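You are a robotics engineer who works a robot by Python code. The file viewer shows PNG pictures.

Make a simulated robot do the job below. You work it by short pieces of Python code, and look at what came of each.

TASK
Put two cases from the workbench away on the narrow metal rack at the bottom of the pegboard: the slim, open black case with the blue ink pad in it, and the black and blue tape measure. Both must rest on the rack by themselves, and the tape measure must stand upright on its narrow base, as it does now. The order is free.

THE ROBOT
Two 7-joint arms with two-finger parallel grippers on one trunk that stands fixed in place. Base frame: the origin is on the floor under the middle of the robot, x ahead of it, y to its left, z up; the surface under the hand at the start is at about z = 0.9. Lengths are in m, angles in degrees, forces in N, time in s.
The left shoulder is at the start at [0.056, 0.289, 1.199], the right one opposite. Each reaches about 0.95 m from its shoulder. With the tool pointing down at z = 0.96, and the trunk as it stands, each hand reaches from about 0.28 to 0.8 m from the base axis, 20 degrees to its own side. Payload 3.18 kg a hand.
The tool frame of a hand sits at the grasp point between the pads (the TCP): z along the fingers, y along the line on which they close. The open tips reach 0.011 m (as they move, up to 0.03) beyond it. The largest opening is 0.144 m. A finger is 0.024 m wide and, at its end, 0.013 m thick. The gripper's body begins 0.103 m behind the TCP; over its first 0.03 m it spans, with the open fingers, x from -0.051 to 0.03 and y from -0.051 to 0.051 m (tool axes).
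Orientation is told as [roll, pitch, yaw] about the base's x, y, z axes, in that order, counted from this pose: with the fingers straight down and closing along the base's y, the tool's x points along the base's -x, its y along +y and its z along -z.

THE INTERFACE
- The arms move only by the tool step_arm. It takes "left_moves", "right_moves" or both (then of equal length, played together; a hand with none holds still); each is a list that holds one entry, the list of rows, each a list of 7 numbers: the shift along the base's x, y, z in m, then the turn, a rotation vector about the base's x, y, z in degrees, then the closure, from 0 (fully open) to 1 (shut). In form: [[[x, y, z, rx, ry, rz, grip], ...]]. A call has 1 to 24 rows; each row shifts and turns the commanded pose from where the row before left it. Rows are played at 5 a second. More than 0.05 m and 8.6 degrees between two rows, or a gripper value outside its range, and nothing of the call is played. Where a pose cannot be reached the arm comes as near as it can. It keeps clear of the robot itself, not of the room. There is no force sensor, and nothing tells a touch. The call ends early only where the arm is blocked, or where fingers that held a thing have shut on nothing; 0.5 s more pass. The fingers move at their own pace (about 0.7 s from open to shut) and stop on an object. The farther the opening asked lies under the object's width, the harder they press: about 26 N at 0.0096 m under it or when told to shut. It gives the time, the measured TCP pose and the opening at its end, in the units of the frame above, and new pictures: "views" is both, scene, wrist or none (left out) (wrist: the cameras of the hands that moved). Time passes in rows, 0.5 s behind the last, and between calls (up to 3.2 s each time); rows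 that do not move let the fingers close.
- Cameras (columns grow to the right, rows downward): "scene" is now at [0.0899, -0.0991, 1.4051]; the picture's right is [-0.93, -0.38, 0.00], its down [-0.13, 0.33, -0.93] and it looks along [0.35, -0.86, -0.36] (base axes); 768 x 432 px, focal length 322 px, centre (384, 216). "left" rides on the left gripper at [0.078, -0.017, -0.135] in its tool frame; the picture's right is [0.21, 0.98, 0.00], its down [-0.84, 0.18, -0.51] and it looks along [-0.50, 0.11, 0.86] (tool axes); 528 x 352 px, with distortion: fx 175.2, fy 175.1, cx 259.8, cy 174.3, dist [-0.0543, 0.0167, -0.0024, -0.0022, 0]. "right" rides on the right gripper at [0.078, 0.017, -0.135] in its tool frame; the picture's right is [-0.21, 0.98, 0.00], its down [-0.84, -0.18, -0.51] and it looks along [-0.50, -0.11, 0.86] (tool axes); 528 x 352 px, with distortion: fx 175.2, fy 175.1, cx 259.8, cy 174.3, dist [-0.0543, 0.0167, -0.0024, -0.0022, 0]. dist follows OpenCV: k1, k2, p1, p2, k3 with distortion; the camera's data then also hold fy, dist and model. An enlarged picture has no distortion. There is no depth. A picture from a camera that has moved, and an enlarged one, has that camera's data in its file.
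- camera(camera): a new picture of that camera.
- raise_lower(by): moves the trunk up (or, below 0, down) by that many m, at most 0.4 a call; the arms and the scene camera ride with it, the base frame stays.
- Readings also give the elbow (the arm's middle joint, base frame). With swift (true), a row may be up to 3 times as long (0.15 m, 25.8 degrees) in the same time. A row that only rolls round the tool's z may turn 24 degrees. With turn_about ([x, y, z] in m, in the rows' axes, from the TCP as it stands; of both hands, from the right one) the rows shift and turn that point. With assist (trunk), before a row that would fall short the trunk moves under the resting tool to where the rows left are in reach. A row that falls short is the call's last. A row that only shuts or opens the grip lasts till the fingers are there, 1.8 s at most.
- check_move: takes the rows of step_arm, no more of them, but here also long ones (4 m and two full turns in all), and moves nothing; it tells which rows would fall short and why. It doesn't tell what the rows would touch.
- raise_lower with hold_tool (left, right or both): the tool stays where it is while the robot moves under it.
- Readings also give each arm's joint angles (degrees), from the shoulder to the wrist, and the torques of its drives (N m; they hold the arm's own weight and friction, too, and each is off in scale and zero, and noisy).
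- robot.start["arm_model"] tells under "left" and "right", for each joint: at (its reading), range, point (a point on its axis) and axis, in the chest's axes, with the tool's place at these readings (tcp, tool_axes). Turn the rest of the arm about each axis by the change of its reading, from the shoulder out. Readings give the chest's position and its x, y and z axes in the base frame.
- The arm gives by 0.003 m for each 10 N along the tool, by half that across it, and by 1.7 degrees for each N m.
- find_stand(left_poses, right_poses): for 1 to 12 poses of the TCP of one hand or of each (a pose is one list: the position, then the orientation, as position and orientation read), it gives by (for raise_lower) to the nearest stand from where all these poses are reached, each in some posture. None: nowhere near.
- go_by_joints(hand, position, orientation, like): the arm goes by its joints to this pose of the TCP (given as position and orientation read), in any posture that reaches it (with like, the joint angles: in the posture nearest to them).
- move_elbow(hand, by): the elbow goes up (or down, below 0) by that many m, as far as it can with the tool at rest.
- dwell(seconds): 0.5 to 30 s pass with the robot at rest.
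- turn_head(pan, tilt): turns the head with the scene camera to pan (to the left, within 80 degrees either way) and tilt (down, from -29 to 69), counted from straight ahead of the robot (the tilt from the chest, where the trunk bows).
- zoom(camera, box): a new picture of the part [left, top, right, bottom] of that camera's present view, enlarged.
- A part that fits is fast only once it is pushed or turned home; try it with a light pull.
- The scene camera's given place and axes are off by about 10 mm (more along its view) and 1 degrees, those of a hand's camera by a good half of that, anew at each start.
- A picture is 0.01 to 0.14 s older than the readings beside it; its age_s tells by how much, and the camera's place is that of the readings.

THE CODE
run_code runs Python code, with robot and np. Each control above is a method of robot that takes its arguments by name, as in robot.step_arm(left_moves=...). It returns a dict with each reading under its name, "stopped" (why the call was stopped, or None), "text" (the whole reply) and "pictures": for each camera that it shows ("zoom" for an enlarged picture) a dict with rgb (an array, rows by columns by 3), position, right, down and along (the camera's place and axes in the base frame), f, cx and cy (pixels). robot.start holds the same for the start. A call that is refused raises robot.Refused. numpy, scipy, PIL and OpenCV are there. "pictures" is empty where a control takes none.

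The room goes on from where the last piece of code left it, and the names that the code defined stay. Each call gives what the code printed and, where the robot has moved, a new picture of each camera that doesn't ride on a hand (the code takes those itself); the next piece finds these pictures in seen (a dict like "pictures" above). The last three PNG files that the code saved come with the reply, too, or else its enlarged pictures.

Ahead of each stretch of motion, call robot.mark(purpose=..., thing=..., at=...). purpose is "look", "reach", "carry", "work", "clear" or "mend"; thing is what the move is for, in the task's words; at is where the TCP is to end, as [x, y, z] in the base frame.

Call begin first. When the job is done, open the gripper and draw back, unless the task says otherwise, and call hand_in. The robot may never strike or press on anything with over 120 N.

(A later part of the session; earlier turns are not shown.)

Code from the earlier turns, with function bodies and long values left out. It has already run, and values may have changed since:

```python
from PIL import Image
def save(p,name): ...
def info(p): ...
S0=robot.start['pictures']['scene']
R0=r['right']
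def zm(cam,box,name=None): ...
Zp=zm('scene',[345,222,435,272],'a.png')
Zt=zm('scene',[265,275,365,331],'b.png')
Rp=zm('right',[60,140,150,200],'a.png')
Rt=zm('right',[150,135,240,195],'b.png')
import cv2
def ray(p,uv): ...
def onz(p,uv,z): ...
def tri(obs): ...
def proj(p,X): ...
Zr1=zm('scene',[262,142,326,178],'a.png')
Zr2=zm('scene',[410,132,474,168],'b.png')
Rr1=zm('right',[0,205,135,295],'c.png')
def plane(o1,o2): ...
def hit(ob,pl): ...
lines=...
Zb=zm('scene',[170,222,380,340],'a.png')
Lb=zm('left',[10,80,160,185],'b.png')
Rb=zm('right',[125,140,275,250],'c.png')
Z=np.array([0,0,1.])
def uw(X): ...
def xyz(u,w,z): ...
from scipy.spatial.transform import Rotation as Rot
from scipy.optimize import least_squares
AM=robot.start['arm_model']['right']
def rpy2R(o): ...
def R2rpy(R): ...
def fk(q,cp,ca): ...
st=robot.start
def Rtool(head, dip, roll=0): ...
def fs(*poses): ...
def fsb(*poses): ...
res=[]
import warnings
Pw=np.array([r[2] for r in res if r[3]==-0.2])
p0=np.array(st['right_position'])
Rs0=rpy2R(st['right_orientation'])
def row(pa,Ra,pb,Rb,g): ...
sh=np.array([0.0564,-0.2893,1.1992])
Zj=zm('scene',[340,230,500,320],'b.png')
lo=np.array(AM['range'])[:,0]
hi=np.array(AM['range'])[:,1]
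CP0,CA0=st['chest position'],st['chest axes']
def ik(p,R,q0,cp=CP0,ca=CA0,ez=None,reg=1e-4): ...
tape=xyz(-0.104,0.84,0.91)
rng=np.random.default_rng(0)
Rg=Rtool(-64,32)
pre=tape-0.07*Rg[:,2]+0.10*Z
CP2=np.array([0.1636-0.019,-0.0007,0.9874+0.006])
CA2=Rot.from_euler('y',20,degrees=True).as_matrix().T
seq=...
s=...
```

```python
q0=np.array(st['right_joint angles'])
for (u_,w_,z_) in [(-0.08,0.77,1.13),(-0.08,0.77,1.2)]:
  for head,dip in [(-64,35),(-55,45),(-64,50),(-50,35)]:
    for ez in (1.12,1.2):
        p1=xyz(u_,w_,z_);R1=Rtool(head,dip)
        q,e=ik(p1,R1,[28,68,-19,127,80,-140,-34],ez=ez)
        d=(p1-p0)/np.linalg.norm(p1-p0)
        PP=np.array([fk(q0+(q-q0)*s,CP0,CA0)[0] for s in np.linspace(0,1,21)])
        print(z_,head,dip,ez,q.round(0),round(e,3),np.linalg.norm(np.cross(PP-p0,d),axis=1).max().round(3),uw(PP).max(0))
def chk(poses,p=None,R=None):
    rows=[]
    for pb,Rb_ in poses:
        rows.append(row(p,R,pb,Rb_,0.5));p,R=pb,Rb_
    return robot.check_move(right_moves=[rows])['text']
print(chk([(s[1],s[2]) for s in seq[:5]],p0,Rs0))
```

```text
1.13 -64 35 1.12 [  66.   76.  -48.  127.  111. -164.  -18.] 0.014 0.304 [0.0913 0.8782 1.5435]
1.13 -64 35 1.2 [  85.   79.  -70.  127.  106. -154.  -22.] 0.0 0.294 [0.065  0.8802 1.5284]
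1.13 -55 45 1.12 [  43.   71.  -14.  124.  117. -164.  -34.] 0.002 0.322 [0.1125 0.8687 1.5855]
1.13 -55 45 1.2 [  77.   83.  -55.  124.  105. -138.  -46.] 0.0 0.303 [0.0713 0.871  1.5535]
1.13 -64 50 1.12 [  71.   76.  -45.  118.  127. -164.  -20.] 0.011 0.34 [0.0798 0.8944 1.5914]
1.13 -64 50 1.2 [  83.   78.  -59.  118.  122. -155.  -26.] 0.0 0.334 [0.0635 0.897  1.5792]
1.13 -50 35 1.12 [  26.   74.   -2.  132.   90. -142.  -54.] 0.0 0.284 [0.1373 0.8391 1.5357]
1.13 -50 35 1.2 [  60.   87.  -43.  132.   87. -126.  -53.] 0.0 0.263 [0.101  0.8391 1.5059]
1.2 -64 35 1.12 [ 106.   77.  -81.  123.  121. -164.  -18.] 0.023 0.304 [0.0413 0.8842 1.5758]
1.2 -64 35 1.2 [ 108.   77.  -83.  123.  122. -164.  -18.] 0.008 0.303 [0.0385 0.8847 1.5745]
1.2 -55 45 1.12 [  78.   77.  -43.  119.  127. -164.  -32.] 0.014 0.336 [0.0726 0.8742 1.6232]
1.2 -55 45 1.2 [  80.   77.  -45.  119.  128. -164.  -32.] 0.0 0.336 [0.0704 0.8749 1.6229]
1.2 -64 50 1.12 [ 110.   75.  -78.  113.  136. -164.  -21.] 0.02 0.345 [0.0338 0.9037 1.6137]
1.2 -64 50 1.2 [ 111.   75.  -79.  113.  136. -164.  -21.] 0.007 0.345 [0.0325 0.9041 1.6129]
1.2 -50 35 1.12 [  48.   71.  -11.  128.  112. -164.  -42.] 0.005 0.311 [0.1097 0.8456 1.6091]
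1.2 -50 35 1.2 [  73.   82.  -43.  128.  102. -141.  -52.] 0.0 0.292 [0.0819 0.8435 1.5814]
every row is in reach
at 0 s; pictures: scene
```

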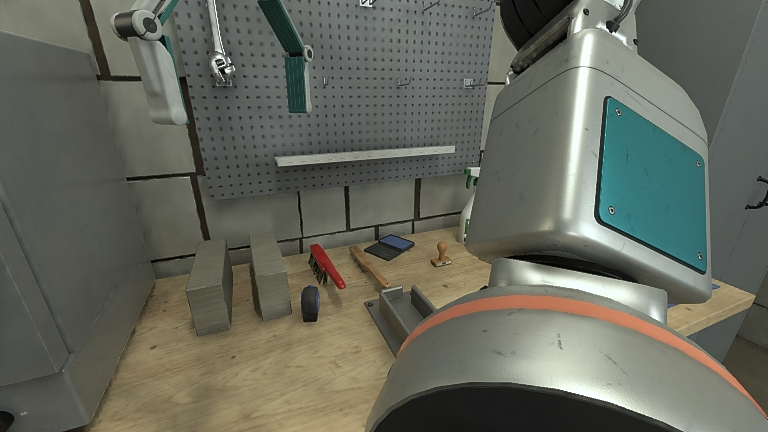

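```python
def interp(pa,Ra,pb,Rb,s):
    rv=Rot.from_matrix(Rb@Ra.T).as_rotvec();return pa+(pb-pa)*s,Rot.from_rotvec(rv*s).as_matrix()@Ra
def simtrack(q,p,R,seq,n=14,verbose=True):
    q=np.array(q,float)
    for nm,pb,Rb_,cp,ca,_ in seq:
        for s in np.linspace(0,1,n+1)[1:]:
            pp,RR=interp(p,R,pb,Rb_,s);q,e=ik(pp,RR,q,cp,ca,reg=2e-4)
            if verbose and nm=='pre':print('   ',q.round(0),round(e,3))
        print(nm,q.round(0),round(e,3),uw(fk(q,cp,ca)[2][3]));p,R=pb,Rb_
    return q
simtrack(q0,p0,Rs0,seq[:5])
for bow in (10,20,30):
    B=Rot.from_euler('y',-bow,degrees=True).as_matrix();sh2=np.array([0.1636,-0.2893,0.9874])
    ps=[(s[1],s[2]) for s in seq[:5]]+[(sh+B@(s[1]-sh2),B@s[2]) for s in (seq[5],seq[6],seq[5])]+[(xyz(-0.3,0.9,1.3),Rtool(-50,32)),(seq[7][1],seq[7][2])]
    print(bow,chk(ps,p0,Rs0))
```

```text
[  2. 139.  36.  96. -95. 146. 145.] 0.0
    [  0. 139.  33.  98. -98. 144. 138.] 0.0
    [  -2.  140.   31.  101. -100.  141.  132.] 0.0
    [  -3.  140.   30.  103. -103.  137.  127.] 0.0
    [  -5.  139.   28.  106. -106.  133.  123.] 0.0
    [  -7.  139.   27.  110. -109.  129.  119.] 0.0
    [  -9.  138.   25.  113. -112.  125.  116.] 0.0
    [ -11.  137.   23.  116. -117.  120.  114.] 0.0
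    [ -13.  137.   20.  119. -121.  116.  112.] 0.0
    [ -15.  136.   17.  122. -127.  111.  111.] 0.0
    [ -17.  135.   14.  124. -133.  106.  109.] 0.0
    [ -19.  134.   10.  126. -140.  101.  108.] 0.0
    [ -21.  133.    6.  127. -148.   97.  108.] 0.0
    [ -24.  132.    1.  127. -156.   92.  107.] 0.0
pre [ -24.  132.    1.  127. -156.   92.  107.] 0.0 [-0.2598  0.5297  1.4068]
grasp [ -49.  134.    1.  112. -164.   79.  126.] 0.0 [-0.1979  0.5828  1.3331]
lift [  -6.  139.  -12.  105. -128.   60.   84.] 0.0 [-0.2924  0.4627  1.4629]
rack [-38. 132.  13.  45. -93.  49.  31.] 0.0 [-0.2213  0.5617  1.3714]
back [  -2.  140.  -14.   92. -116.   63.   67.] 0.0 [-0.303   0.4475  1.4697]
10 every row is in reach
20 every row is in reach
30 every row is in reach
at 0 s; pictures: scene
```

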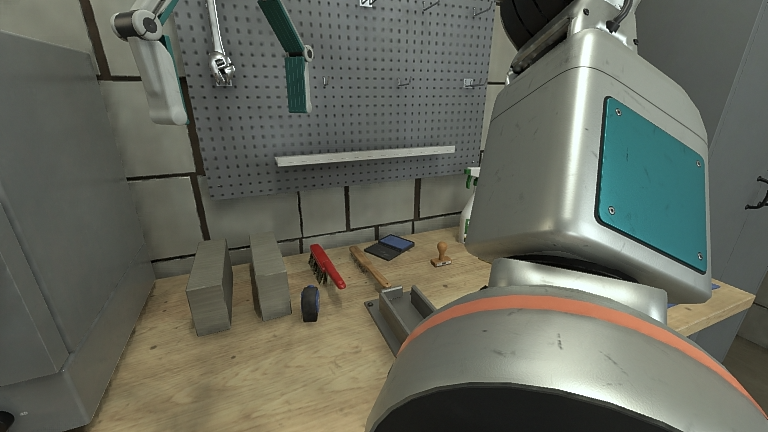

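```python
from scipy.spatial.transform import Slerp
from scipy.ndimage import gaussian_filter1d
cmd={'p':p0.copy(),'R':Rs0.copy(),'g':0.0}
def plan(wps,g=None,vmax=0.04,amax=7.5,smooth=0.03,gspan=(0,1),nmin=2,ramp=0.25):
    P=[cmd['p']]+[np.array(w[0],float) for w in wps];Rs=[cmd['R']]+[w[1] for w in wps]
    c=[max(np.linalg.norm(P[i+1]-P[i])/vmax,np.degrees(Rot.from_matrix(Rs[i+1]@Rs[i].T).magnitude())/amax,1e-6) for i in range(len(wps))]
    T=np.r_[0,np.cumsum(c)];tt=np.linspace(0,T[-1],601)
    PP=np.stack([np.interp(tt,T,np.array(P)[:,k]) for k in range(3)],1)
    Q=Slerp(T,Rot.from_matrix(np.array(Rs)))(tt).as_quat()
    for i in range(1,len(Q)):
        if Q[i]@Q[i-1]<0:Q[i]*=-1
    A=np.c_[PP,Q]
    if len(wps)>1 and smooth>0:
        sg=min(smooth/vmax/T[-1]*600,120)
        E=np.r_[2*A[0]-A[:0:-1],A,2*A[-1]-A[-2::-1]];A=gaussian_filter1d(E,sg,axis=0)[600:1201]
    n=max(nmin,int(np.ceil(T[-1]/(1-ramp))))
    x=np.linspace(0,1,1001);v=np.minimum(1,np.minimum(x,1-x)/ramp);s=np.cumsum(v);s=(s-s[0])/(s[-1]-s[0])
    ss=np.interp(np.linspace(0,1,n+1),x,s)
    B=np.stack([np.interp(ss,np.linspace(0,1,601),A[:,k]) for k in range(7)],1)
    g1=cmd['g'] if g is None else g
    gs=np.interp(np.linspace(0,1,n+1),gspan,[cmd['g'],g1])
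    RR=Rot.from_quat(B[:,3:]).as_matrix()
    return [row(B[i,:3],RR[i],B[i+1,:3],RR[i+1],gs[i+1]) for i in range(n)],B[:,:3],RR
def play(rows,views=None,**kw):
    global last
    assert len(rows)<=24,len(rows)
    if views:kw['views']=views
    r=robot.step_arm(right_moves=[rows],**kw);last=r
    for x in rows:
        cmd['p']=cmd['p']+np.array(x[:3]);cmd['R']=Rot.from_rotvec(np.radians(x[3:6])).as_matrix()@cmd['R'];cmd['g']=x[6]
    rep(r);return r
def rep(r):
    p=np.array(r['right_position']);R=rpy2R(r['right_orientation'])
    print('t',r['t'],'stopped',r['stopped'],'uw',uw(p),'err',p-cmd['p'],np.degrees(Rot.from_matrix(R@cmd['R'].T).as_rotvec()).round(2),'gap',r['right_finger_gap'])
    print(' q',r['right_joint angles'],'tq',r['right_joint torques'],'elbow',uw(r['right_elbow']),'chest',r['chest position'])
robot.mark(purpose='reach',thing='black and blue tape measure',at=tape.tolist())
rows,PP,RR=plan([(xyz(-0.085,0.775,1.06),Rtool(-64,33))],g=0.58,amax=8.0,ramp=0.2)
print(len(rows));c=robot.check_move(right_moves=[rows])['text'];print(c)
if c.startswith('every'):
    r=play(rows,'wrist');H1=r['pictures']['right'];save(H1,'a.png')
```

```text
20
every row is in reach
t 4.5 stopped None uw [-0.0855  0.7732  1.0589] err [-0.0016  0.0009 -0.0011] [-0.02  0.05  0.12] gap 0.0607
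 q [-20.7, 131.7, 1.3, 128.1, -154.0, 92.4, 104.4] tq [12.71, 11.02, 7.22, -4.07, -0.76, 0.02, -0.02] elbow [-0.2716  0.5198  1.4137] chest [0.0363, -0.0007, 1.2]
at 4 s; pictures: scene, a.png
```

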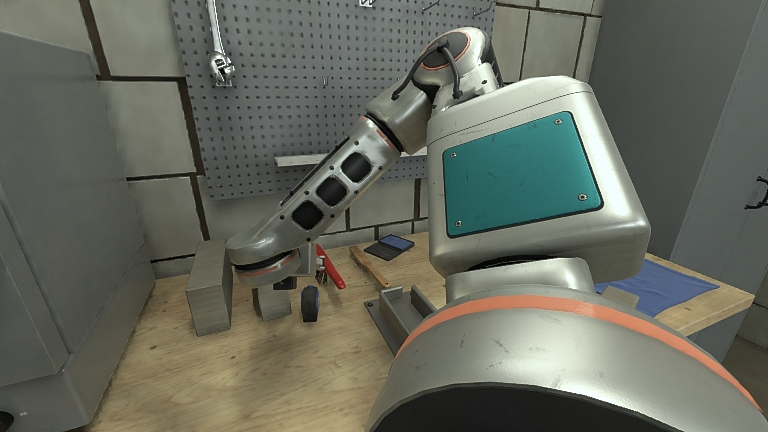

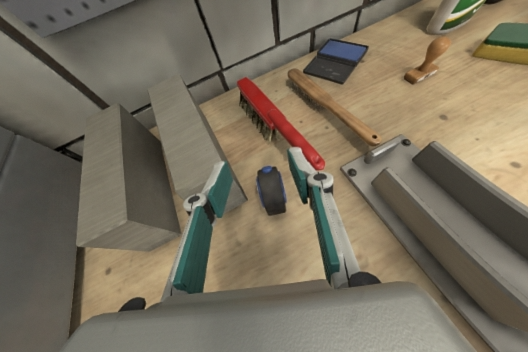

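```python
H1t=zm('right',[222,148,336,224],'a.png')
H1b=zm('right',[120,60,345,230],'b.png')
H1p=zm('right',[290,30,380,90],'c.png')
```

```text
a.png {'position': [0.4401, -0.5537, 1.1979], 'right': [-0.9287, -0.328, -0.173], 'down': [-0.2279, 0.8728, -0.4316], 'along': [0.2925, -0.3614, -0.8853], 'f': 799.8, 'cx': 173.5, 'cy': 121.8, 'age_s': 0.04} (354, 528, 3)
b.png {'position': [0.4401, -0.5537, 1.1979], 'right': [-0.9287, -0.328, -0.173], 'down': [-0.2279, 0.8728, -0.4316], 'along': [0.2925, -0.3614, -0.8853], 'f': 353.3, 'cx': 320.6, 'cy': 237.4, 'age_s': 0.04} (354, 528, 3)
c.png {'position': [0.4401, -0.5537, 1.1979], 'right': [-0.9287, -0.328, -0.173], 'down': [-0.2279, 0.8728, -0.4316], 'along': [0.2925, -0.3614, -0.8853], 'f': 958.3, 'cx': -164.2, 'cy': 820.2, 'age_s': 0.04} (354, 528, 3)
at 4 s; pictures: a.png, b.png, c.png
```

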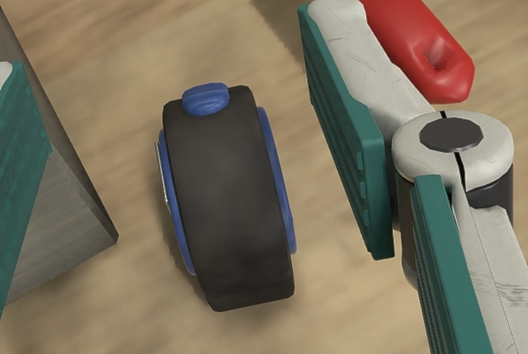

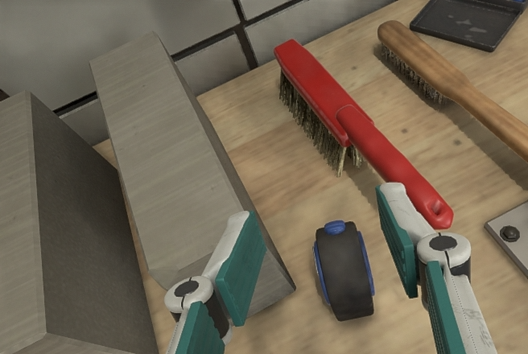

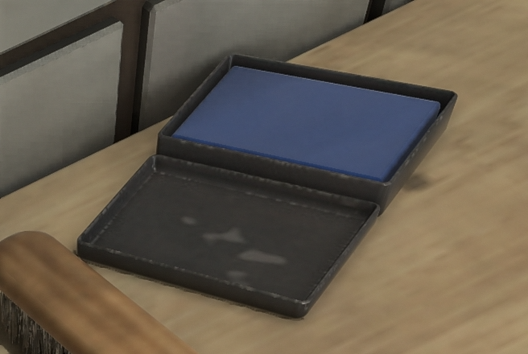

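```python
H1fl=zm('right',[175,155,275,222],None)
H1fr=zm('right',[250,142,354,212],None)
def big(p,name,k=2,marks=None,box=None):
    im=cv2.resize(p['rgb'],None,fx=k,fy=k,interpolation=cv2.INTER_CUBIC).copy()
    if marks is not None:
        for m in marks:
            cv2.drawMarker(im,(int((m[0]+.5)*k-.5),int((m[1]+.5)*k-.5)),(255,255,0),cv2.MARKER_CROSS,10,1)
    Image.fromarray(im).save(name)
big(H1fl,'a.png');big(H1fr,'b.png');big(H1p,'c.png')
T1=(np.array(last['right_position']),rpy2R(last['right_orientation']))
```

```text
None {'position': [0.4401, -0.5537, 1.1979], 'right': [-0.9287, -0.328, -0.173], 'down': [-0.2279, 0.8728, -0.4316], 'along': [0.2925, -0.3614, -0.8853], 'f': 913.2, 'cx': 448.0, 'cy': 100.8, 'age_s': 0.04} (354, 528, 3)
None {'position': [0.4401, -0.5537, 1.1979], 'right': [-0.9287, -0.328, -0.173], 'down': [-0.2279, 0.8728, -0.4316], 'along': [0.2925, -0.3614, -0.8853], 'f': 868.9, 'cx': 49.6, 'cy': 162.4, 'age_s': 0.04} (354, 528, 3)
at 4 s; pictures: a.png, b.png, c.png
```

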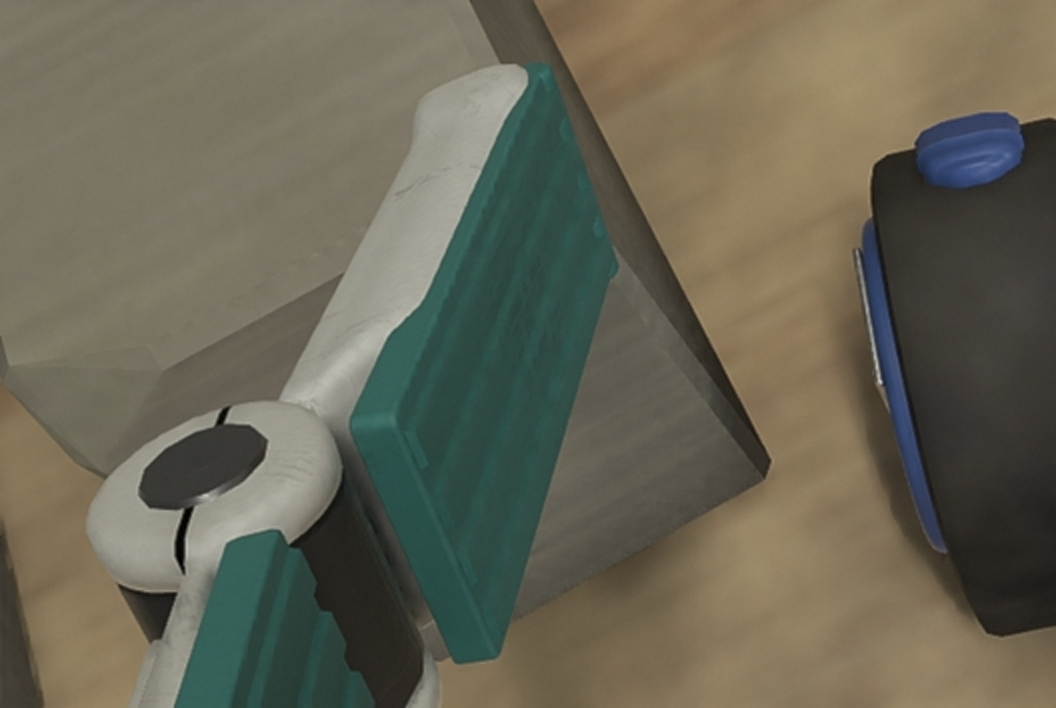

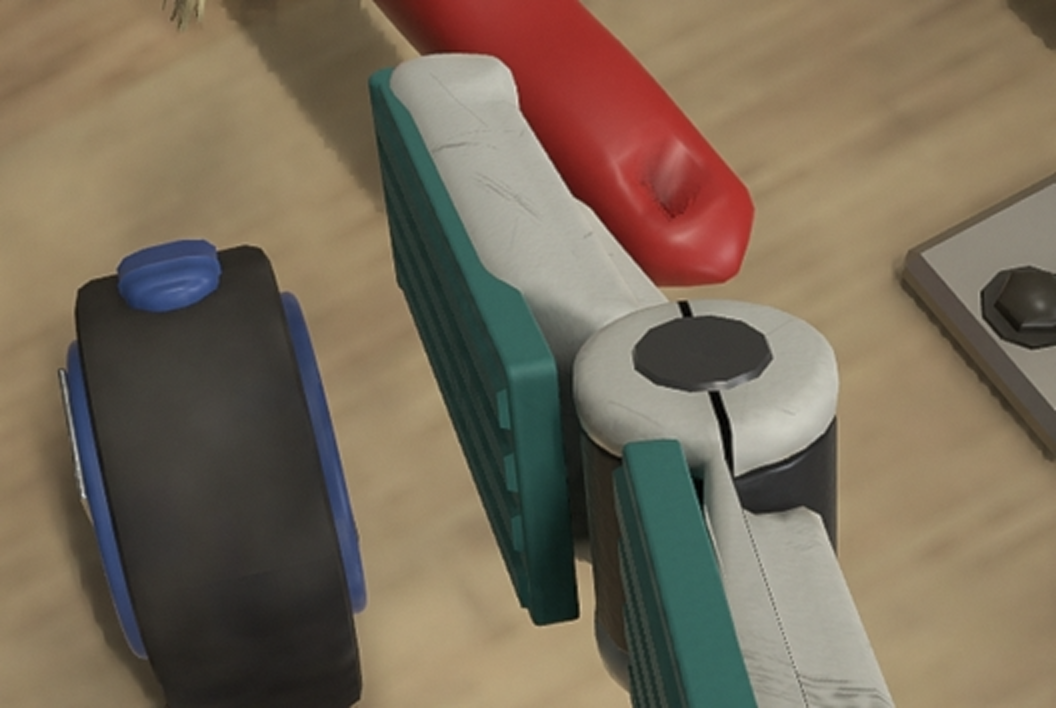

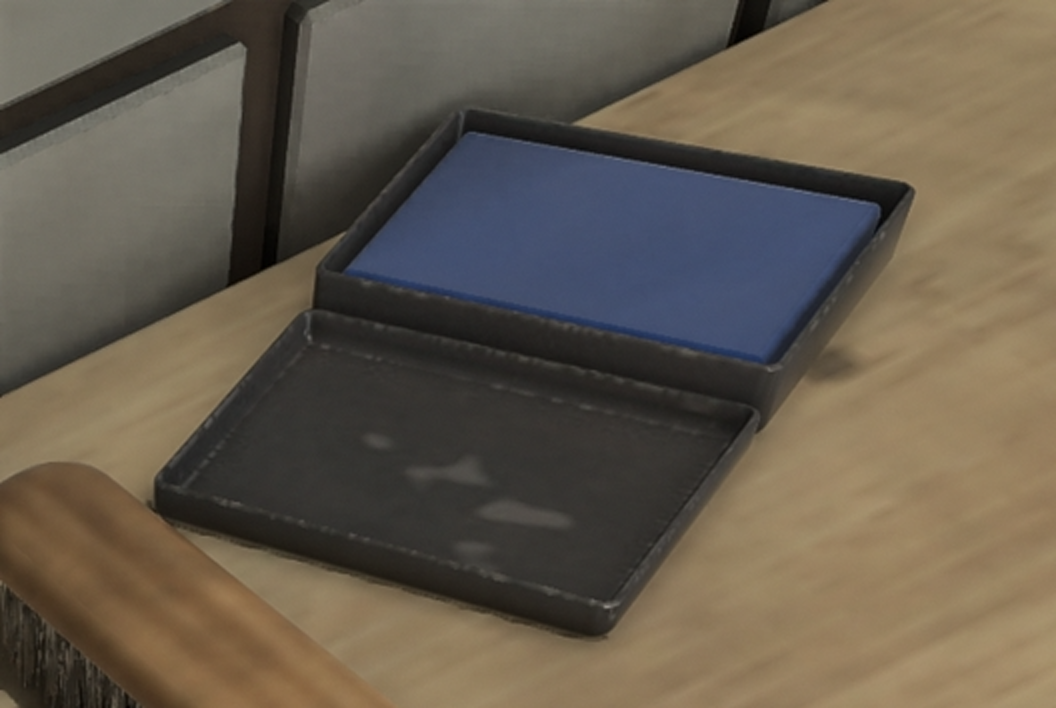

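```python
def corr(p,d):
    Rc=np.array([p['right'],p['down'],p['along']]).T
    R2=Rc@Rot.from_rotvec(d[3:]).as_matrix()
    q=dict(p);q['position']=np.array(p['position'])+Rc@d[:3];q['right'],q['down'],q['along']=R2.T
    return q
h=lambda a,b:((a+.5)/2-.5,(b+.5)/2-.5)
OBS={
'blk bot R':[('s',Zt,(206,298)),('r',Rt,(337,214)),('l',Lb,(326,143)),('r',H1fl,h(768,470))],
'blk bot L':[('s',Zb,(339,362)),('r',Rb,(338,123)),('l',Lb,(377,190))],
'blk top R':[('s',Zb,(426,181)),('r',Rb,(264,152)),('l',Lb,(228,173))],
'blk far top L':[('s',Zb,(290,44)),('r',Rb,(243,305)),('l',Lb,(184,343)),('r',H1b,(89,62))],
'blk far top R':[('s',Zb,(378,34)),('r',Rb,(195,288)),('l',Lb,(118,303)),('r',H1b,(155,31))],
'button':[('s',Zt,(352,82)),('r',Rt,(233,229)),('l',Lb,(225,117)),('r',H1fr,h(169,268))],
'tape base R':[('s',Zt,(398,358)),('r',Rt,(301,123)),('l',Lb,(311,77)),('r',H1t,(293,296))],
'tape base L':[('s',Zt,(297,364)),('r',Rt,(336,155)),('l',Lb,(329,107)),('r',H1t,(214,311))],
'hole':[('s',Zt,(585,62)),('r',Rt,(141,146)),('l',Lb,(162,36)),('r',H1fr,h(675,180))],
'B1':[('s',Zp,(594,175)),('r',Rp,(120,114)),('r',H1p,h(913,187))],
'B2':[('s',Zp,(389,105)),('r',Rp,(181,246)),('r',H1p,h(462,109))],
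'B3':[('s',Zp,(281,159)),('r',Rp,(279,253)),('r',H1p,h(317,268))],
'B4':[('s',Zp,(492,236)),('r',Rp,(235,124)),('r',H1p,h(776,369))],
'L1':[('s',Zp,(372,323)),('r',Rp,(348,125)),('r',H1p,h(611,607))],
'L2':[('s',Zp,(161,236)),('r',Rp,(385,255)),('r',H1p,h(155,482))],
'L3':[('s',Zp,(276,178)),('r',H1p,h(308,309))],
'L4':[('s',Zp,(485,255)),('r',H1p,h(759,410))],
'L1b':[('s',Zp,(372,338)),('r',H1p,h(604,637))],
'spot':[('s',Zp,(294,240)),('r',Rp,(323,208)),('r',H1p,h(377,441))],
'bolt':[('s',Zj,(145,354)),('r',Rt,(95,24)),('r',H1fr,h(1030,298))],
}
def toolcam(p,T):
    q=dict(p);q['position']=T[1].T@(np.array(p['position'])-T[0])
    for k in('right','down','along'):q[k]=T[1].T@np.array(p[k])
    return q
FL,FR=toolcam(H1fl,T1),toolcam(H1fr,T1);print(info(FL))
R0t=toolcam(R0,(p0,Rs0));Rrt=toolcam(Rr1,(p0,Rs0))
SYM=[((FL,h(203,467)),(FR,h(703,353)),None),((FL,h(549,65)),(FR,h(371,76)),0.0607/2),((FL,h(618,272)),(FR,h(398,284)),0.0607/2),((FL,h(394,420)),(FR,h(510,372)),None),((FL,h(497,658)),(FR,h(536,624)),None),((Rrt,(492,81)),(R0t,(404,182)),None)]
def bundle(OBS,extra=None,verbose=True):
    names=list(OBS);X0=np.array([tri([(p,uv) for _,p,uv in OBS[k]])[0] for k in names])
    S0_=np.tile([0.012,0.04,0.0],(len(SYM),1))
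    def unpack(v):
        return {'s':v[:6],'r':v[6:12],'l':v[12:18]},dict(zip(names,v[18:18+3*len(names)].reshape(-1,3))),v[18+3*len(names):].reshape(-1,3)
    def f(v):
        D,X,S=unpack(v);r=[]
        for c,sc in(('s',1),('r',.6),('l',.6)): r+=list(D[c][:3]/(0.007*sc))+list(D[c][3:]/np.radians(0.7*sc))
        for k in names:
            for c,p,uv in OBS[k]:
                dist=np.linalg.norm(X[k]-p['position'])
                r+=list((proj(corr(p,D[c]),X[k])[0]-uv)/p['f']/np.hypot(0.0015,0.0008/dist))
        for (a,b,y),s in zip(SYM,S):
            r+=list((proj(corr(a[0],D['r']),s*[1,-1,1])[0]-a[1])/a[0]['f']/0.004)+list((proj(corr(b[0],D['r']),s)[0]-b[1])/b[0]['f']/0.004)
            if y:r.append((s[1]-y)/0.0005)
        r.append((S[1,0]+S[2,0])/0.001);r.append((S[3,0]+S[4,0])/0.001);r.append((S[1,2]-S[2,2])/0.001);r.append((S[3,2]-S[4,2])/0.001)
        if extra:r+=list(extra(D,X))
        return np.array(r)
    s=least_squares(f,np.r_[np.zeros(18),X0.ravel(),S0_.ravel()],loss='soft_l1',x_scale=0.01)
    D,X,S=unpack(s.x)
    if verbose:
        print('rms',np.sqrt(np.mean(s.fun**2)),np.abs(s.fun).max())
        for c in D:print(c,D[c][:3],np.degrees(D[c][3:]))
        for k in names:print(k,X[k],uw(X[k]))
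        print(S)
    return D,X,S
def ex(D,X):
    r=[(X[k][2]-X['B1'][2])/0.001 for k in('B2','B3','B4')]+[(X[k][2]-X['L1'][2])/0.001 for k in('L2','L3','L4')]
    r+=[(X['L1b'][2]-X['blk bot R'][2])/0.001,(X['blk top R'][2]-X['blk far top R'][2])/0.002]
    return r
D,X,S=bundle(OBS,ex)
for a,b in(('B1','B2'),('B4','B3'),('L1','L2'),('B1','B4'),('B2','B3'),('B1','L1'),('B2','L2'),('tape base R','tape base L')):
    d=X[b]-X[a];print(a,b,np.linalg.norm(d[:2]).round(4),np.degrees(np.arctan2(d[1],d[0])).round(1))
```

```text
{'position': [0.0793, 0.0181, -0.133], 'right': [-0.2081, 0.9781, -0.0011], 'down': [-0.8433, -0.18, -0.5064], 'along': [-0.4955, -0.1044, 0.8622], 'f': 913.2, 'cx': 448.0, 'cy': 100.8, 'age_s': 0.04}
rms 0.6325843045616786 3.5746919112099156
s [ 0.0033 -0.0018  0.025 ] [-0.0772 -0.3114 -0.3184]
r [-0.0007 -0.0021  0.0039] [ 0.9078  0.142  -0.1526]
l [-0.0043  0.0013  0.0036] [ 0.0533 -0.3639  0.0518]
blk bot R [ 0.5456 -0.6283  0.9006] [-0.0585  0.83    0.9006]
blk bot L [ 0.5921 -0.5814  0.9001] [0.0076 0.8299 0.9001]
blk top R [ 0.5475 -0.6307  1.0162] [-0.0589  0.8331  1.0162]
blk far top L [ 0.7743 -0.7497  1.0166] [0.0174 1.0777 1.0166]
blk far top R [ 0.7311 -0.8004  1.0154] [-0.0491  1.0829  1.0154]
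button [ 0.512  -0.6677  0.965 ] [-0.1101  0.8342  0.965 ]
tape base R [ 0.4736 -0.6265  0.9011] [-0.1081  0.7779  0.9011]
tape base L [ 0.5001 -0.6122  0.9029] [-0.0793  0.7866  0.9029]
hole [ 0.4435 -0.6951  0.9721] [-0.1779  0.8052  0.9721]
B1 [ 0.3838 -1.0907  0.9171] [-0.4998  1.0427  0.9171]
B2 [ 0.4856 -1.1233  0.917 ] [-0.451   1.1376  0.917 ]
B3 [ 0.5068 -1.0571  0.9169] [-0.3891  1.1059  0.9169]
B4 [ 0.4053 -1.0216  0.9175] [-0.4358  1.0089  0.9175]
L1 [ 0.4263 -0.954   0.909 ] [-0.3731  0.976   0.909 ]
L2 [ 0.5285 -0.9894  0.9088] [-0.3259  1.0733  0.9088]
L3 [ 0.5077 -1.0547  0.9091] [-0.3867  1.1048  0.9091]
L4 [ 0.4058 -1.0223  0.909 ] [-0.436   1.0098  0.909 ]
L1b [ 0.4265 -0.9578  0.9007] [-0.3757  0.9788  0.9007]
spot [ 0.4838 -1.0168  0.9026] [-0.3768  1.0611  0.9026]
bolt [ 0.3827 -0.7254  0.9091] [-0.2424  0.7835  0.9091]
[[ 0.0129  0.0452 -0.0279]
 [ 0.0121  0.0306  0.0321]
 [-0.0118  0.0305  0.0322]
 [ 0.0115  0.0329 -0.0239]
 [-0.0115  0.0328 -0.0239]
 [ 0.0242  0.0694 -0.0675]]
B1 B2 0.1068 -17.8
B4 B3 0.1076 -19.3
L1 L2 0.1081 -19.1
B1 B4 0.0724 72.8
B2 B3 0.0695 72.2
B1 L1 0.1432 72.7
B2 L2 0.1406 72.2
tape base R tape base L 0.0301 28.4
at 4 s; pictures: none, as the robot has not moved
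```

```python
cs=lambda p:corr(p,D['s']);cr=lambda p:corr(p,D['r'])
for k,(a,b,c,d) in lines.items():
    pl=plane((cr(Rr1),c),(cr(Rr1),d))
    A=hit((cs(Zr1),a),pl);B=hit((cs(Zr2),b),pl)
    print(k,uw(A),uw(B),np.linalg.norm(B-A),np.degrees(np.arctan2(*(A-B)[[1,0]])))
# tape: top front corners, base corners
for nm,o in {'front L':[(cs(Zt),(301,97)),(cr(H1fr),h(80,285)),(cr(Rt),(252,243))],'front R':[(cs(Zt),(400,92)),(cr(H1fr),h(262,247)),(cr(Rt),(215,212))]}.items():
    x,e=tri(o);X[nm]=x;print(nm,x,e)
fm=(X['front L']+X['front R'])/2;bm=(X['tape base L']+X['tape base R'])/2
print(fm,bm,np.degrees(np.arctan2(*(fm-bm)[[1,0]])),np.linalg.norm((fm-bm)[:2]),np.degrees(np.arctan2(*(X['button']-bm)[[1,0]])))
def draw(p,polys,name,k=2):
    im=cv2.resize(p['rgb'],None,fx=k,fy=k,interpolation=cv2.INTER_CUBIC).copy()
    for P in polys:
        uv=((proj(p,np.array(P))+.5)*k-.5).round().astype(np.int32);cv2.polylines(im,[uv],True,(255,255,0),1,cv2.LINE_AA)
    Image.fromarray(im).save(name)
def tapemodel(c,hd):
    a=np.array([np.cos(np.radians(hd)),np.sin(np.radians(hd)),0]);n=np.cross(Z,a);th=np.linspace(0,2*np.pi,40)
    return [c+s*n*ww+rr*(np.outer(np.cos(th),a)+np.outer(np.sin(th),Z)) for s in(1,-1) for ww,rr in((0.0155,0.033),(0.0185,0.026))]
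hd=-62;a=np.array([np.cos(np.radians(hd)),np.sin(np.radians(hd)),0]);tc=bm+a*0.032;tc[2]=0.934;print(tc,uw(tc))
draw(cr(H1t),tapemodel(tc,hd),'a.png');draw(cs(Zt),tapemodel(tc,hd),'b.png',1);draw(cr(Rt),tapemodel(tc,hd),'c.png')
```

```text
lip top [-0.0803  1.0288  1.2389] [-0.6157  1.0173  1.2433] 0.5354978610232272 43.77755498934722
seam [-0.0797  1.0199  1.227 ] [-0.6199  1.0233  1.2286] 0.5402296845805624 45.35402257698397
bottom [-0.0795  1.0159  1.22  ] [-0.6222  1.0265  1.2203] 0.5428030121141579 46.12301294255599
back [-0.0795  1.1173  1.2264] [-0.6185  1.1199  1.2283] 0.5390726355251896 45.277650279219884
front L [ 0.5284 -0.6645  0.957 ] [0.0014, 0.0008, 0.0007]
front R [ 0.5019 -0.6785  0.957 ] [0.0006, 0.0003, 0.0006]
[ 0.5151 -0.6715  0.957 ] [ 0.4869 -0.6194  0.902 ] -61.55008231529108 0.05929256614052942 -62.49843445283922
[ 0.5019 -0.6476  0.934 ] [-0.1031  0.8128  0.934 ]
at 4 s; pictures: a.png, b.png, c.png
```

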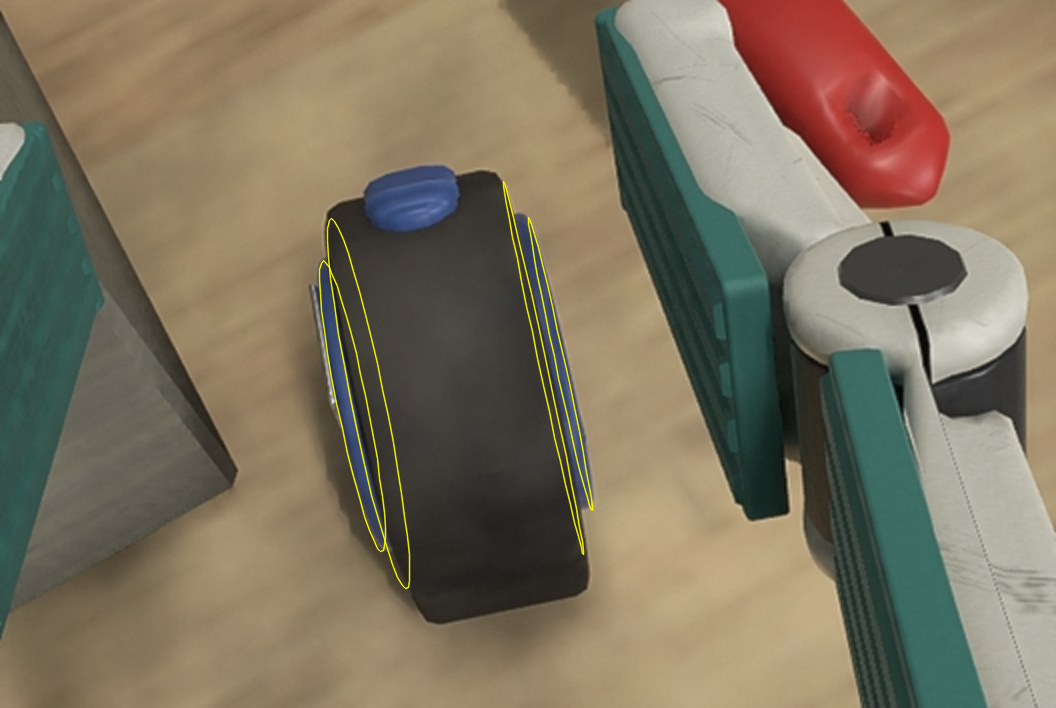

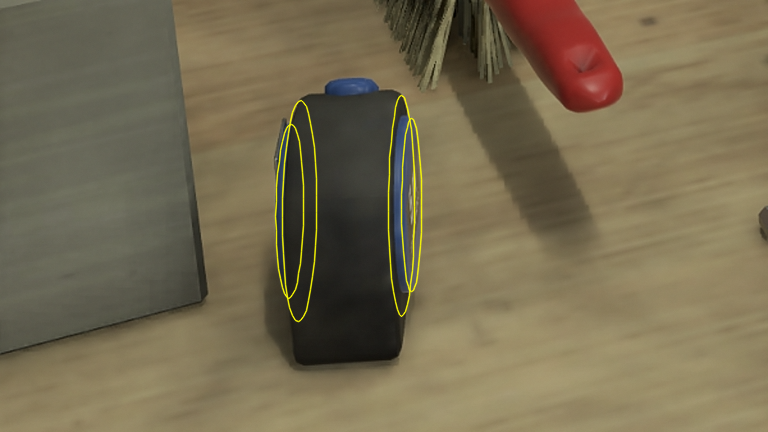

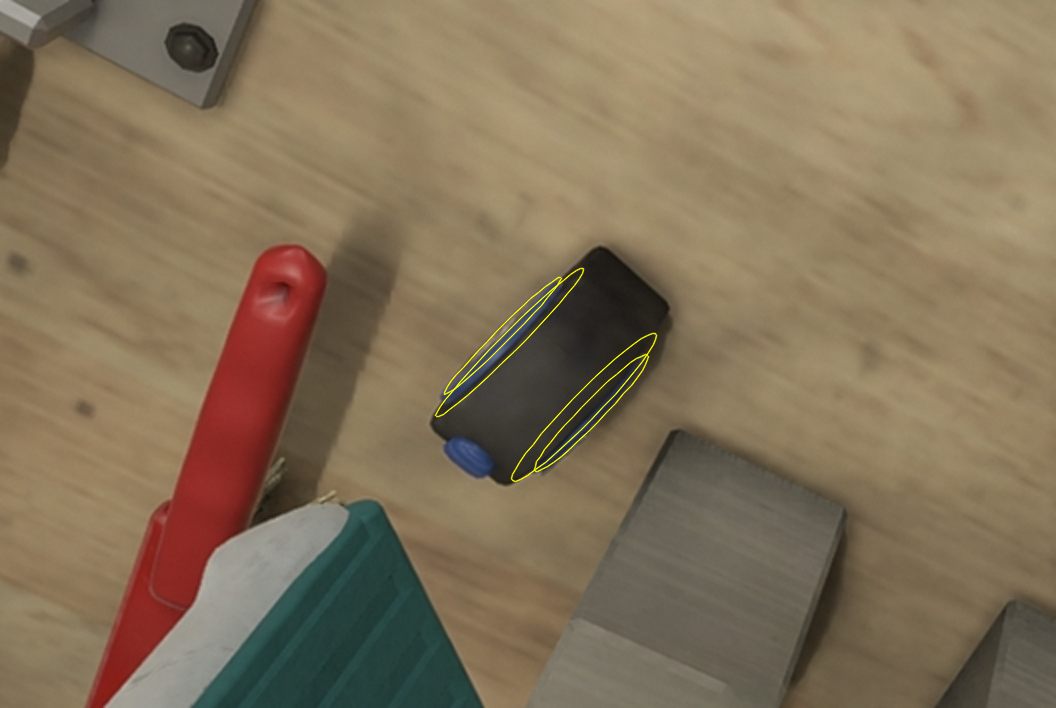

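```python
Rg=Rtool(-62,35);nl=np.cross(Z,a)
pg=tc+0.001*nl-0.007*Rg[:,2]
robot.mark(purpose='reach',thing='black and blue tape measure',at=pg.tolist())
ppre=pg-0.055*Rg[:,2]+0.004*Z
print(chk([(ppre,Rg),(pg,Rg),(pg+0.1*Z-0.01*a,Rg),(xyz(-0.14,0.93,1.31),Rtool(-55,35)),(xyz(-0.15,1.065,1.31),Rtool(-55,35)),(xyz(-0.15,1.065,1.265),Rtool(-55,35))],cmd['p'],cmd['R']))
rows,PP,RR=plan([(ppre,Rg)],g=1-0.053/0.144,vmax=0.03)
r=play(rows,'wrist');H2=r['pictures']['right'];T2=(np.array(r['right_position']),rpy2R(r['right_orientation']))
H2t=zm('right',[170,100,370,234]);draw(cr(H2t),tapemodel(tc,hd),'b.png');big(H2,'a.png')
```

```text
every row is in reach
t 5.9 stopped None uw [-0.0868  0.7623  0.9753] err [-0.0013  0.0019  0.0017] [-0.09 -0.05  0.1 ] gap 0.0528
 q [-33.9, 128.4, 2.8, 128.7, -164.1, 92.5, 113.1] tq [12.46, 10.0, 7.37, -3.04, -0.53, 0.17, -0.02] elbow [-0.2548  0.555   1.3645] chest [0.0362, -0.0006, 1.2]
None {'position': [0.4324, -0.5514, 1.1151], 'right': [-0.9202, -0.3533, -0.1684], 'down': [-0.2638, 0.8777, -0.4], 'along': [0.2891, -0.3238, -0.9009], 'f': 449.4, 'cx': 235.1, 'cy': 195.5, 'age_s': 0.048} (354, 528, 3)
at 6 s; pictures: scene, b.png, a.png
```

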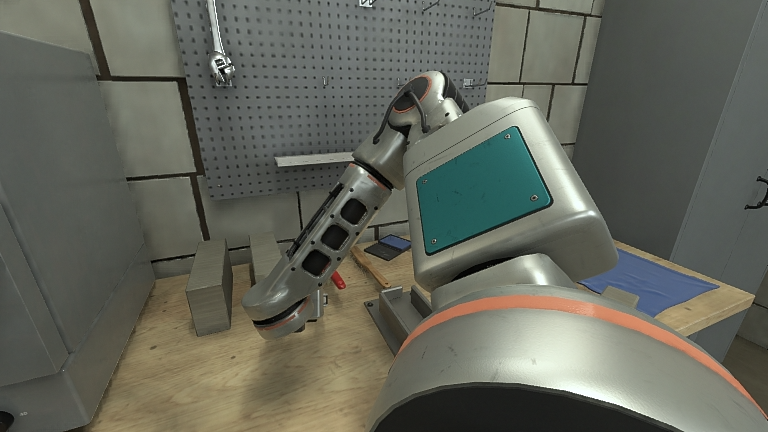

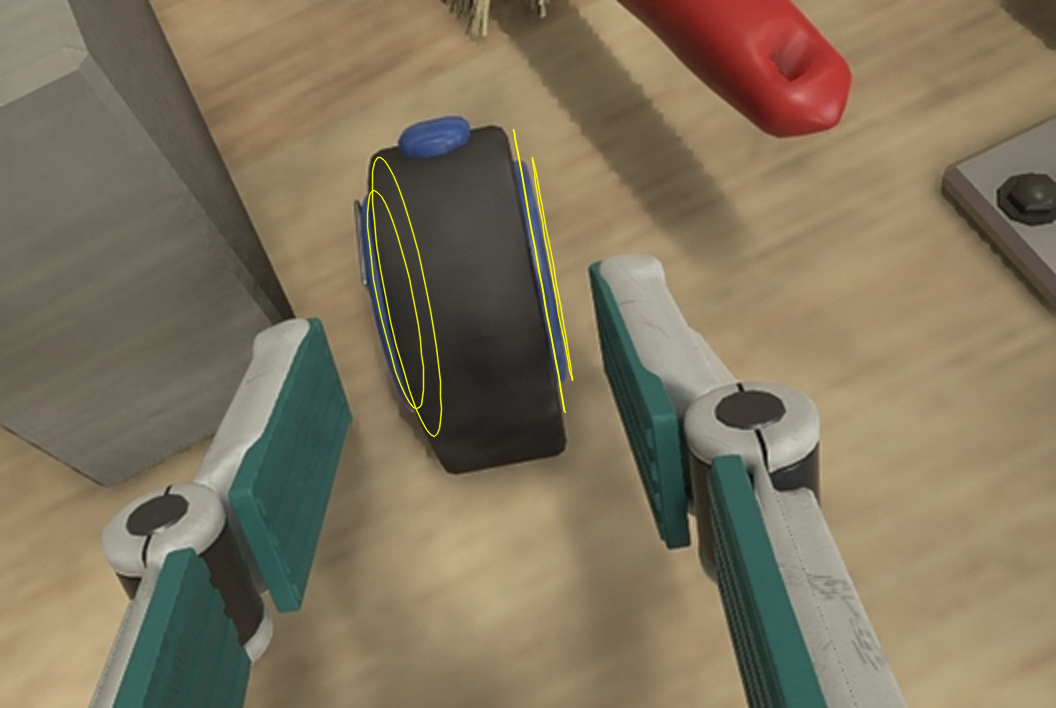

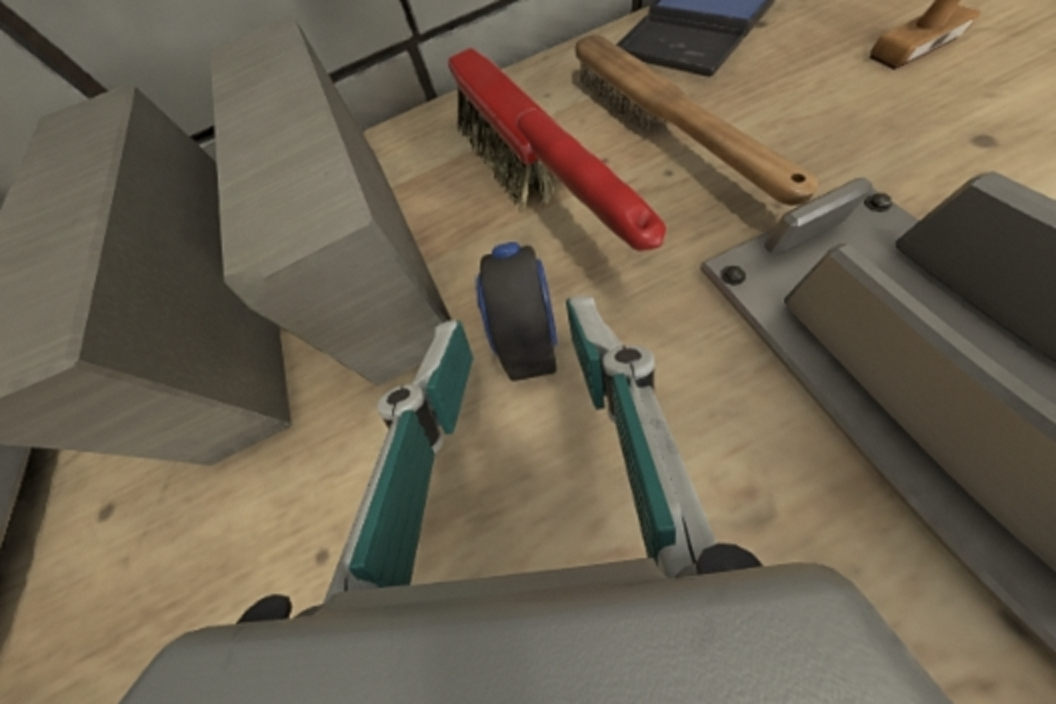

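```python
print(toolcam(H2,(cmd['p'],cmd['R']))['position'],toolcam(H1,(xyz(-0.085,0.775,1.06),Rtool(-64,33)))['position'],R0t['position'])
def TfromCam(p):
    Rc=np.array([p['right'],p['down'],p['along']]).T
    Ct=np.array([[-0.2095,0.9778,0.0],[-0.8425,-0.1805,-0.5075],[-0.4962,-0.1063,0.8616]]).T
    R=Rc@Ct.T;return np.array(p['position'])-R@[0.078,0.017,-0.135],R
pc,Rc_=TfromCam(H2);print('tcp by cam - cmd',pc-cmd['p'],'tape in tool',Rc_.T@(tc-pc),'by reading',T2[1].T@(tc-T2[0]))
off=(Rc_.T@(tc+0.002*nl-pc))[1];print(off)
pg2=pg+np.clip(off,-0.003,0.003)*Rg[:,1]
rows,PP,RR=plan([(pg2,Rg)],vmax=0.018)
rows+=[[0,0,0,0,0,0,cmd['g']],[0,0,0,0,0,0,1.0]]
r=play(rows,'wrist');H3=r['pictures']['right'];T3=TfromCam(H3);print(T3[0],uw(T3[0]))
H3t=zm('right',[170,100,370,234]);draw(cr(H3t),tapemodel(tc,hd),'b.png');big(H3,'a.png')
```

```text
[ 0.0776  0.0172 -0.1359] [ 0.0776  0.0191 -0.1337] [ 0.0776  0.0143 -0.1369]
tcp by cam - cmd [-0.001   0.0005  0.0002] tape in tool [-0.0029  0.0002  0.0651] by reading [-0.0035  0.0008  0.0672]
-0.0017964728275570354
t 8.1 stopped None uw [-0.0981  0.8087  0.9383] err [0.0008 0.0001 0.0003] [-0.12  0.    0.02] gap 0.0317
 q [-39.9, 129.3, 0.7, 119.8, -163.8, 82.4, 118.2] tq [14.55, 9.72, 6.49, -2.9, -0.57, 0.33, 0.01] elbow [-0.2398  0.5686  1.3524] chest [0.0364, -0.0007, 1.1994]
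[ 0.5016 -0.6438  0.9388] [-0.1006  0.8099  0.9388]
None {'position': [0.4559, -0.5934, 1.0801], 'right': [-0.9202, -0.353, -0.1692], 'down': [-0.2632, 0.8779, -0.4003], 'along': [0.2899, -0.3237, -0.9007], 'f': 449.4, 'cx': 235.1, 'cy': 195.5, 'age_s': 0.043} (354, 528, 3)
at 8 s; pictures: scene, b.png, a.png
```

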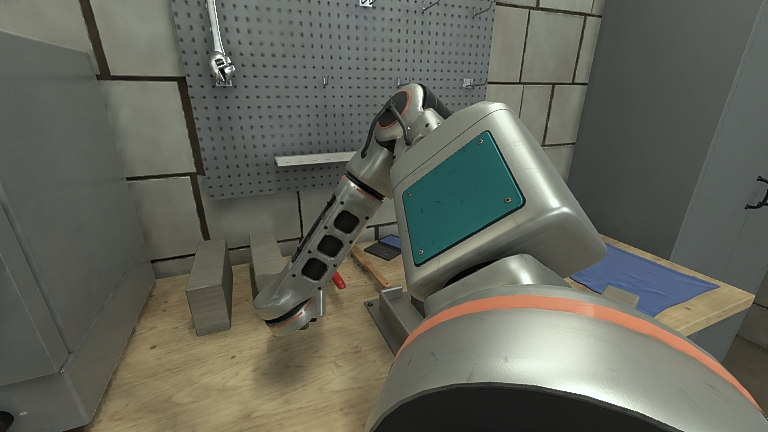

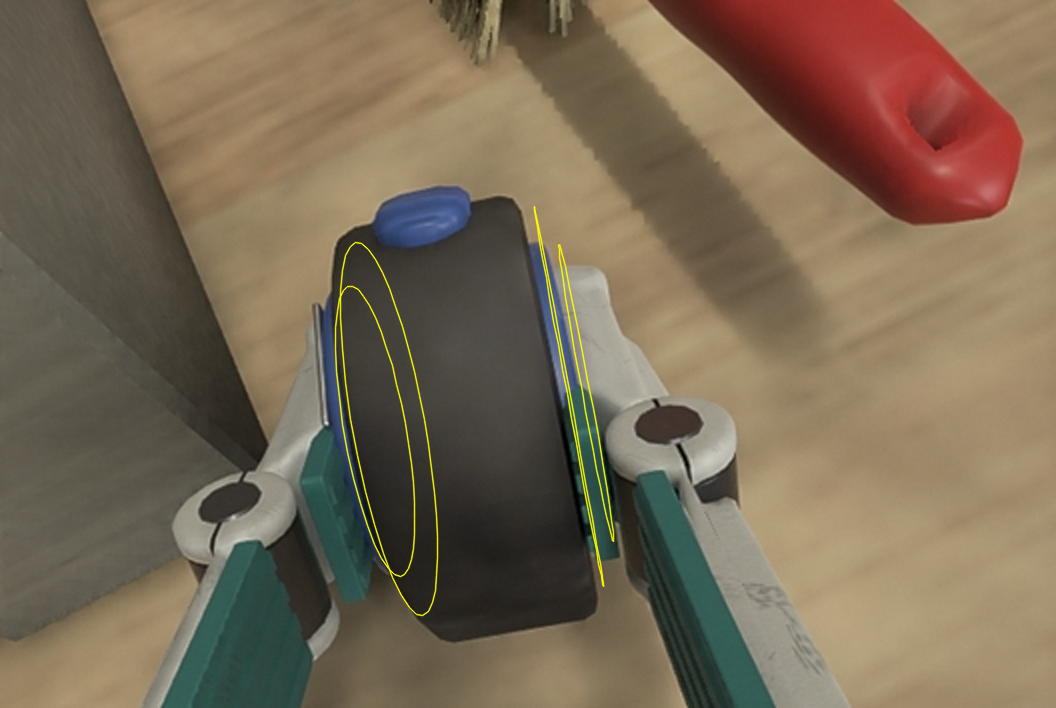

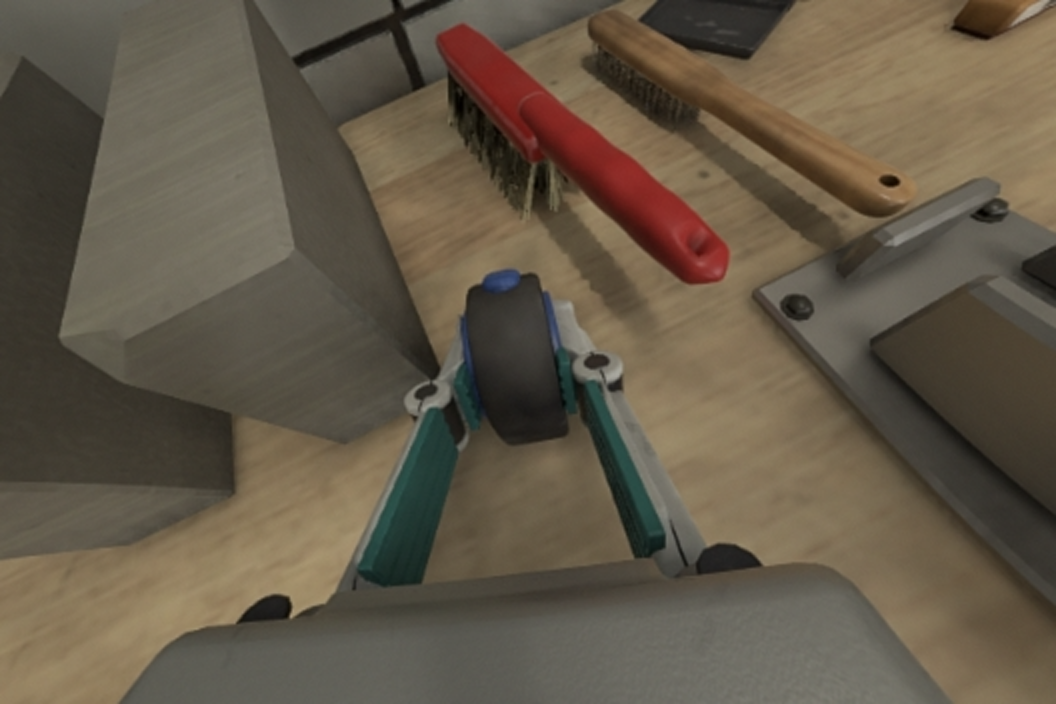

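```python
gz=cmd['p'][2]
robot.mark(purpose='carry',thing='black and blue tape measure',at=xyz(-0.15,1.064,1.266).tolist())
Rpl=Rtool(-58,35)
rows,PP,RR=plan([(cmd['p']+0.11*Z-0.004*a,Rg),(xyz(-0.135,0.89,1.29),Rpl),(xyz(-0.147,1.0,1.315),Rpl)],vmax=0.042,smooth=0.035)
print(len(rows));print(uw(PP));c=robot.check_move(right_moves=[rows])['text'];print(c)
if c.startswith('every'):
    r=play(rows,'wrist');H4=r['pictures']['right'];T4=TfromCam(H4)
    def rackmodel(u0=-0.0797,u1=-0.62,wf=1.021,wb=1.1185,zf=1.2275,zl=1.2415):
        return [[xyz(u0,wf,zf),xyz(u1,wf,zf),xyz(u1,wb,zf),xyz(u0,wb,zf)],[xyz(u0,wf,zf),xyz(u1,wf,zf),xyz(u1,wf,zl),xyz(u0,wf,zl)]]
    H4a=zm('right',[130,90,330,224]);H4b=zm('right',[300,20,528,172])
    big(H4,'a.png');draw(cr(H4a),rackmodel(),'b.png');draw(cr(H4b),rackmodel(),'c.png')
```

```text
16
[[-0.0987  0.8082  0.938 ]
 [-0.0986  0.808   0.9431]
 [-0.0985  0.8075  0.9583]
 [-0.0983  0.8068  0.9835]
 [-0.0985  0.8068  1.0185]
 [-0.1005  0.8113  1.0577]
 [-0.1051  0.8217  1.0957]
 [-0.1108  0.8346  1.1333]
 [-0.1166  0.8478  1.1709]
 [-0.1224  0.8612  1.2084]
 [-0.1281  0.8753  1.2449]
 [-0.1336  0.8946  1.2758]
 [-0.1384  0.9243  1.2951]
 [-0.1422  0.9565  1.3048]
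 [-0.1449  0.9807  1.3106]
 [-0.1465  0.9952  1.3139]
 [-0.147   1.      1.315 ]]
every row is in reach
t 11.8 stopped None uw [-0.1464  1.      1.3166] err [0.0004 0.0005 0.0016] [-0.17 -0.11 -0.1 ] gap 0.0317
 q [-17.6, 134.0, 7.0, 67.6, -109.3, 66.5, 42.4] tq [15.56, 18.24, 8.35, -8.46, -1.13, -1.22, 0.07] elbow [-0.2659  0.5073  1.43  ] chest [0.0362, 0.0006, 1.1983]
None {'position': [0.5542, -0.764, 1.4559], 'right': [-0.8932, -0.4163, -0.1701], 'down': [-0.3227, 0.8567, -0.4024], 'along': [0.3132, -0.3046, -0.8995], 'f': 450.6, 'cx': 342.9, 'cy': 222.0, 'age_s': 0.035} (354, 528, 3)
None {'position': [0.5542, -0.764, 1.4559], 'right': [-0.8932, -0.4163, -0.1701], 'down': [-0.3227, 0.8567, -0.4024], 'along': [0.3132, -0.3046, -0.8995], 'f': 386.7, 'cx': -89.2, 'cy': 355.7, 'age_s': 0.035} (354, 528, 3)
at 12 s; pictures: scene, a.png, b.png, c.png
```

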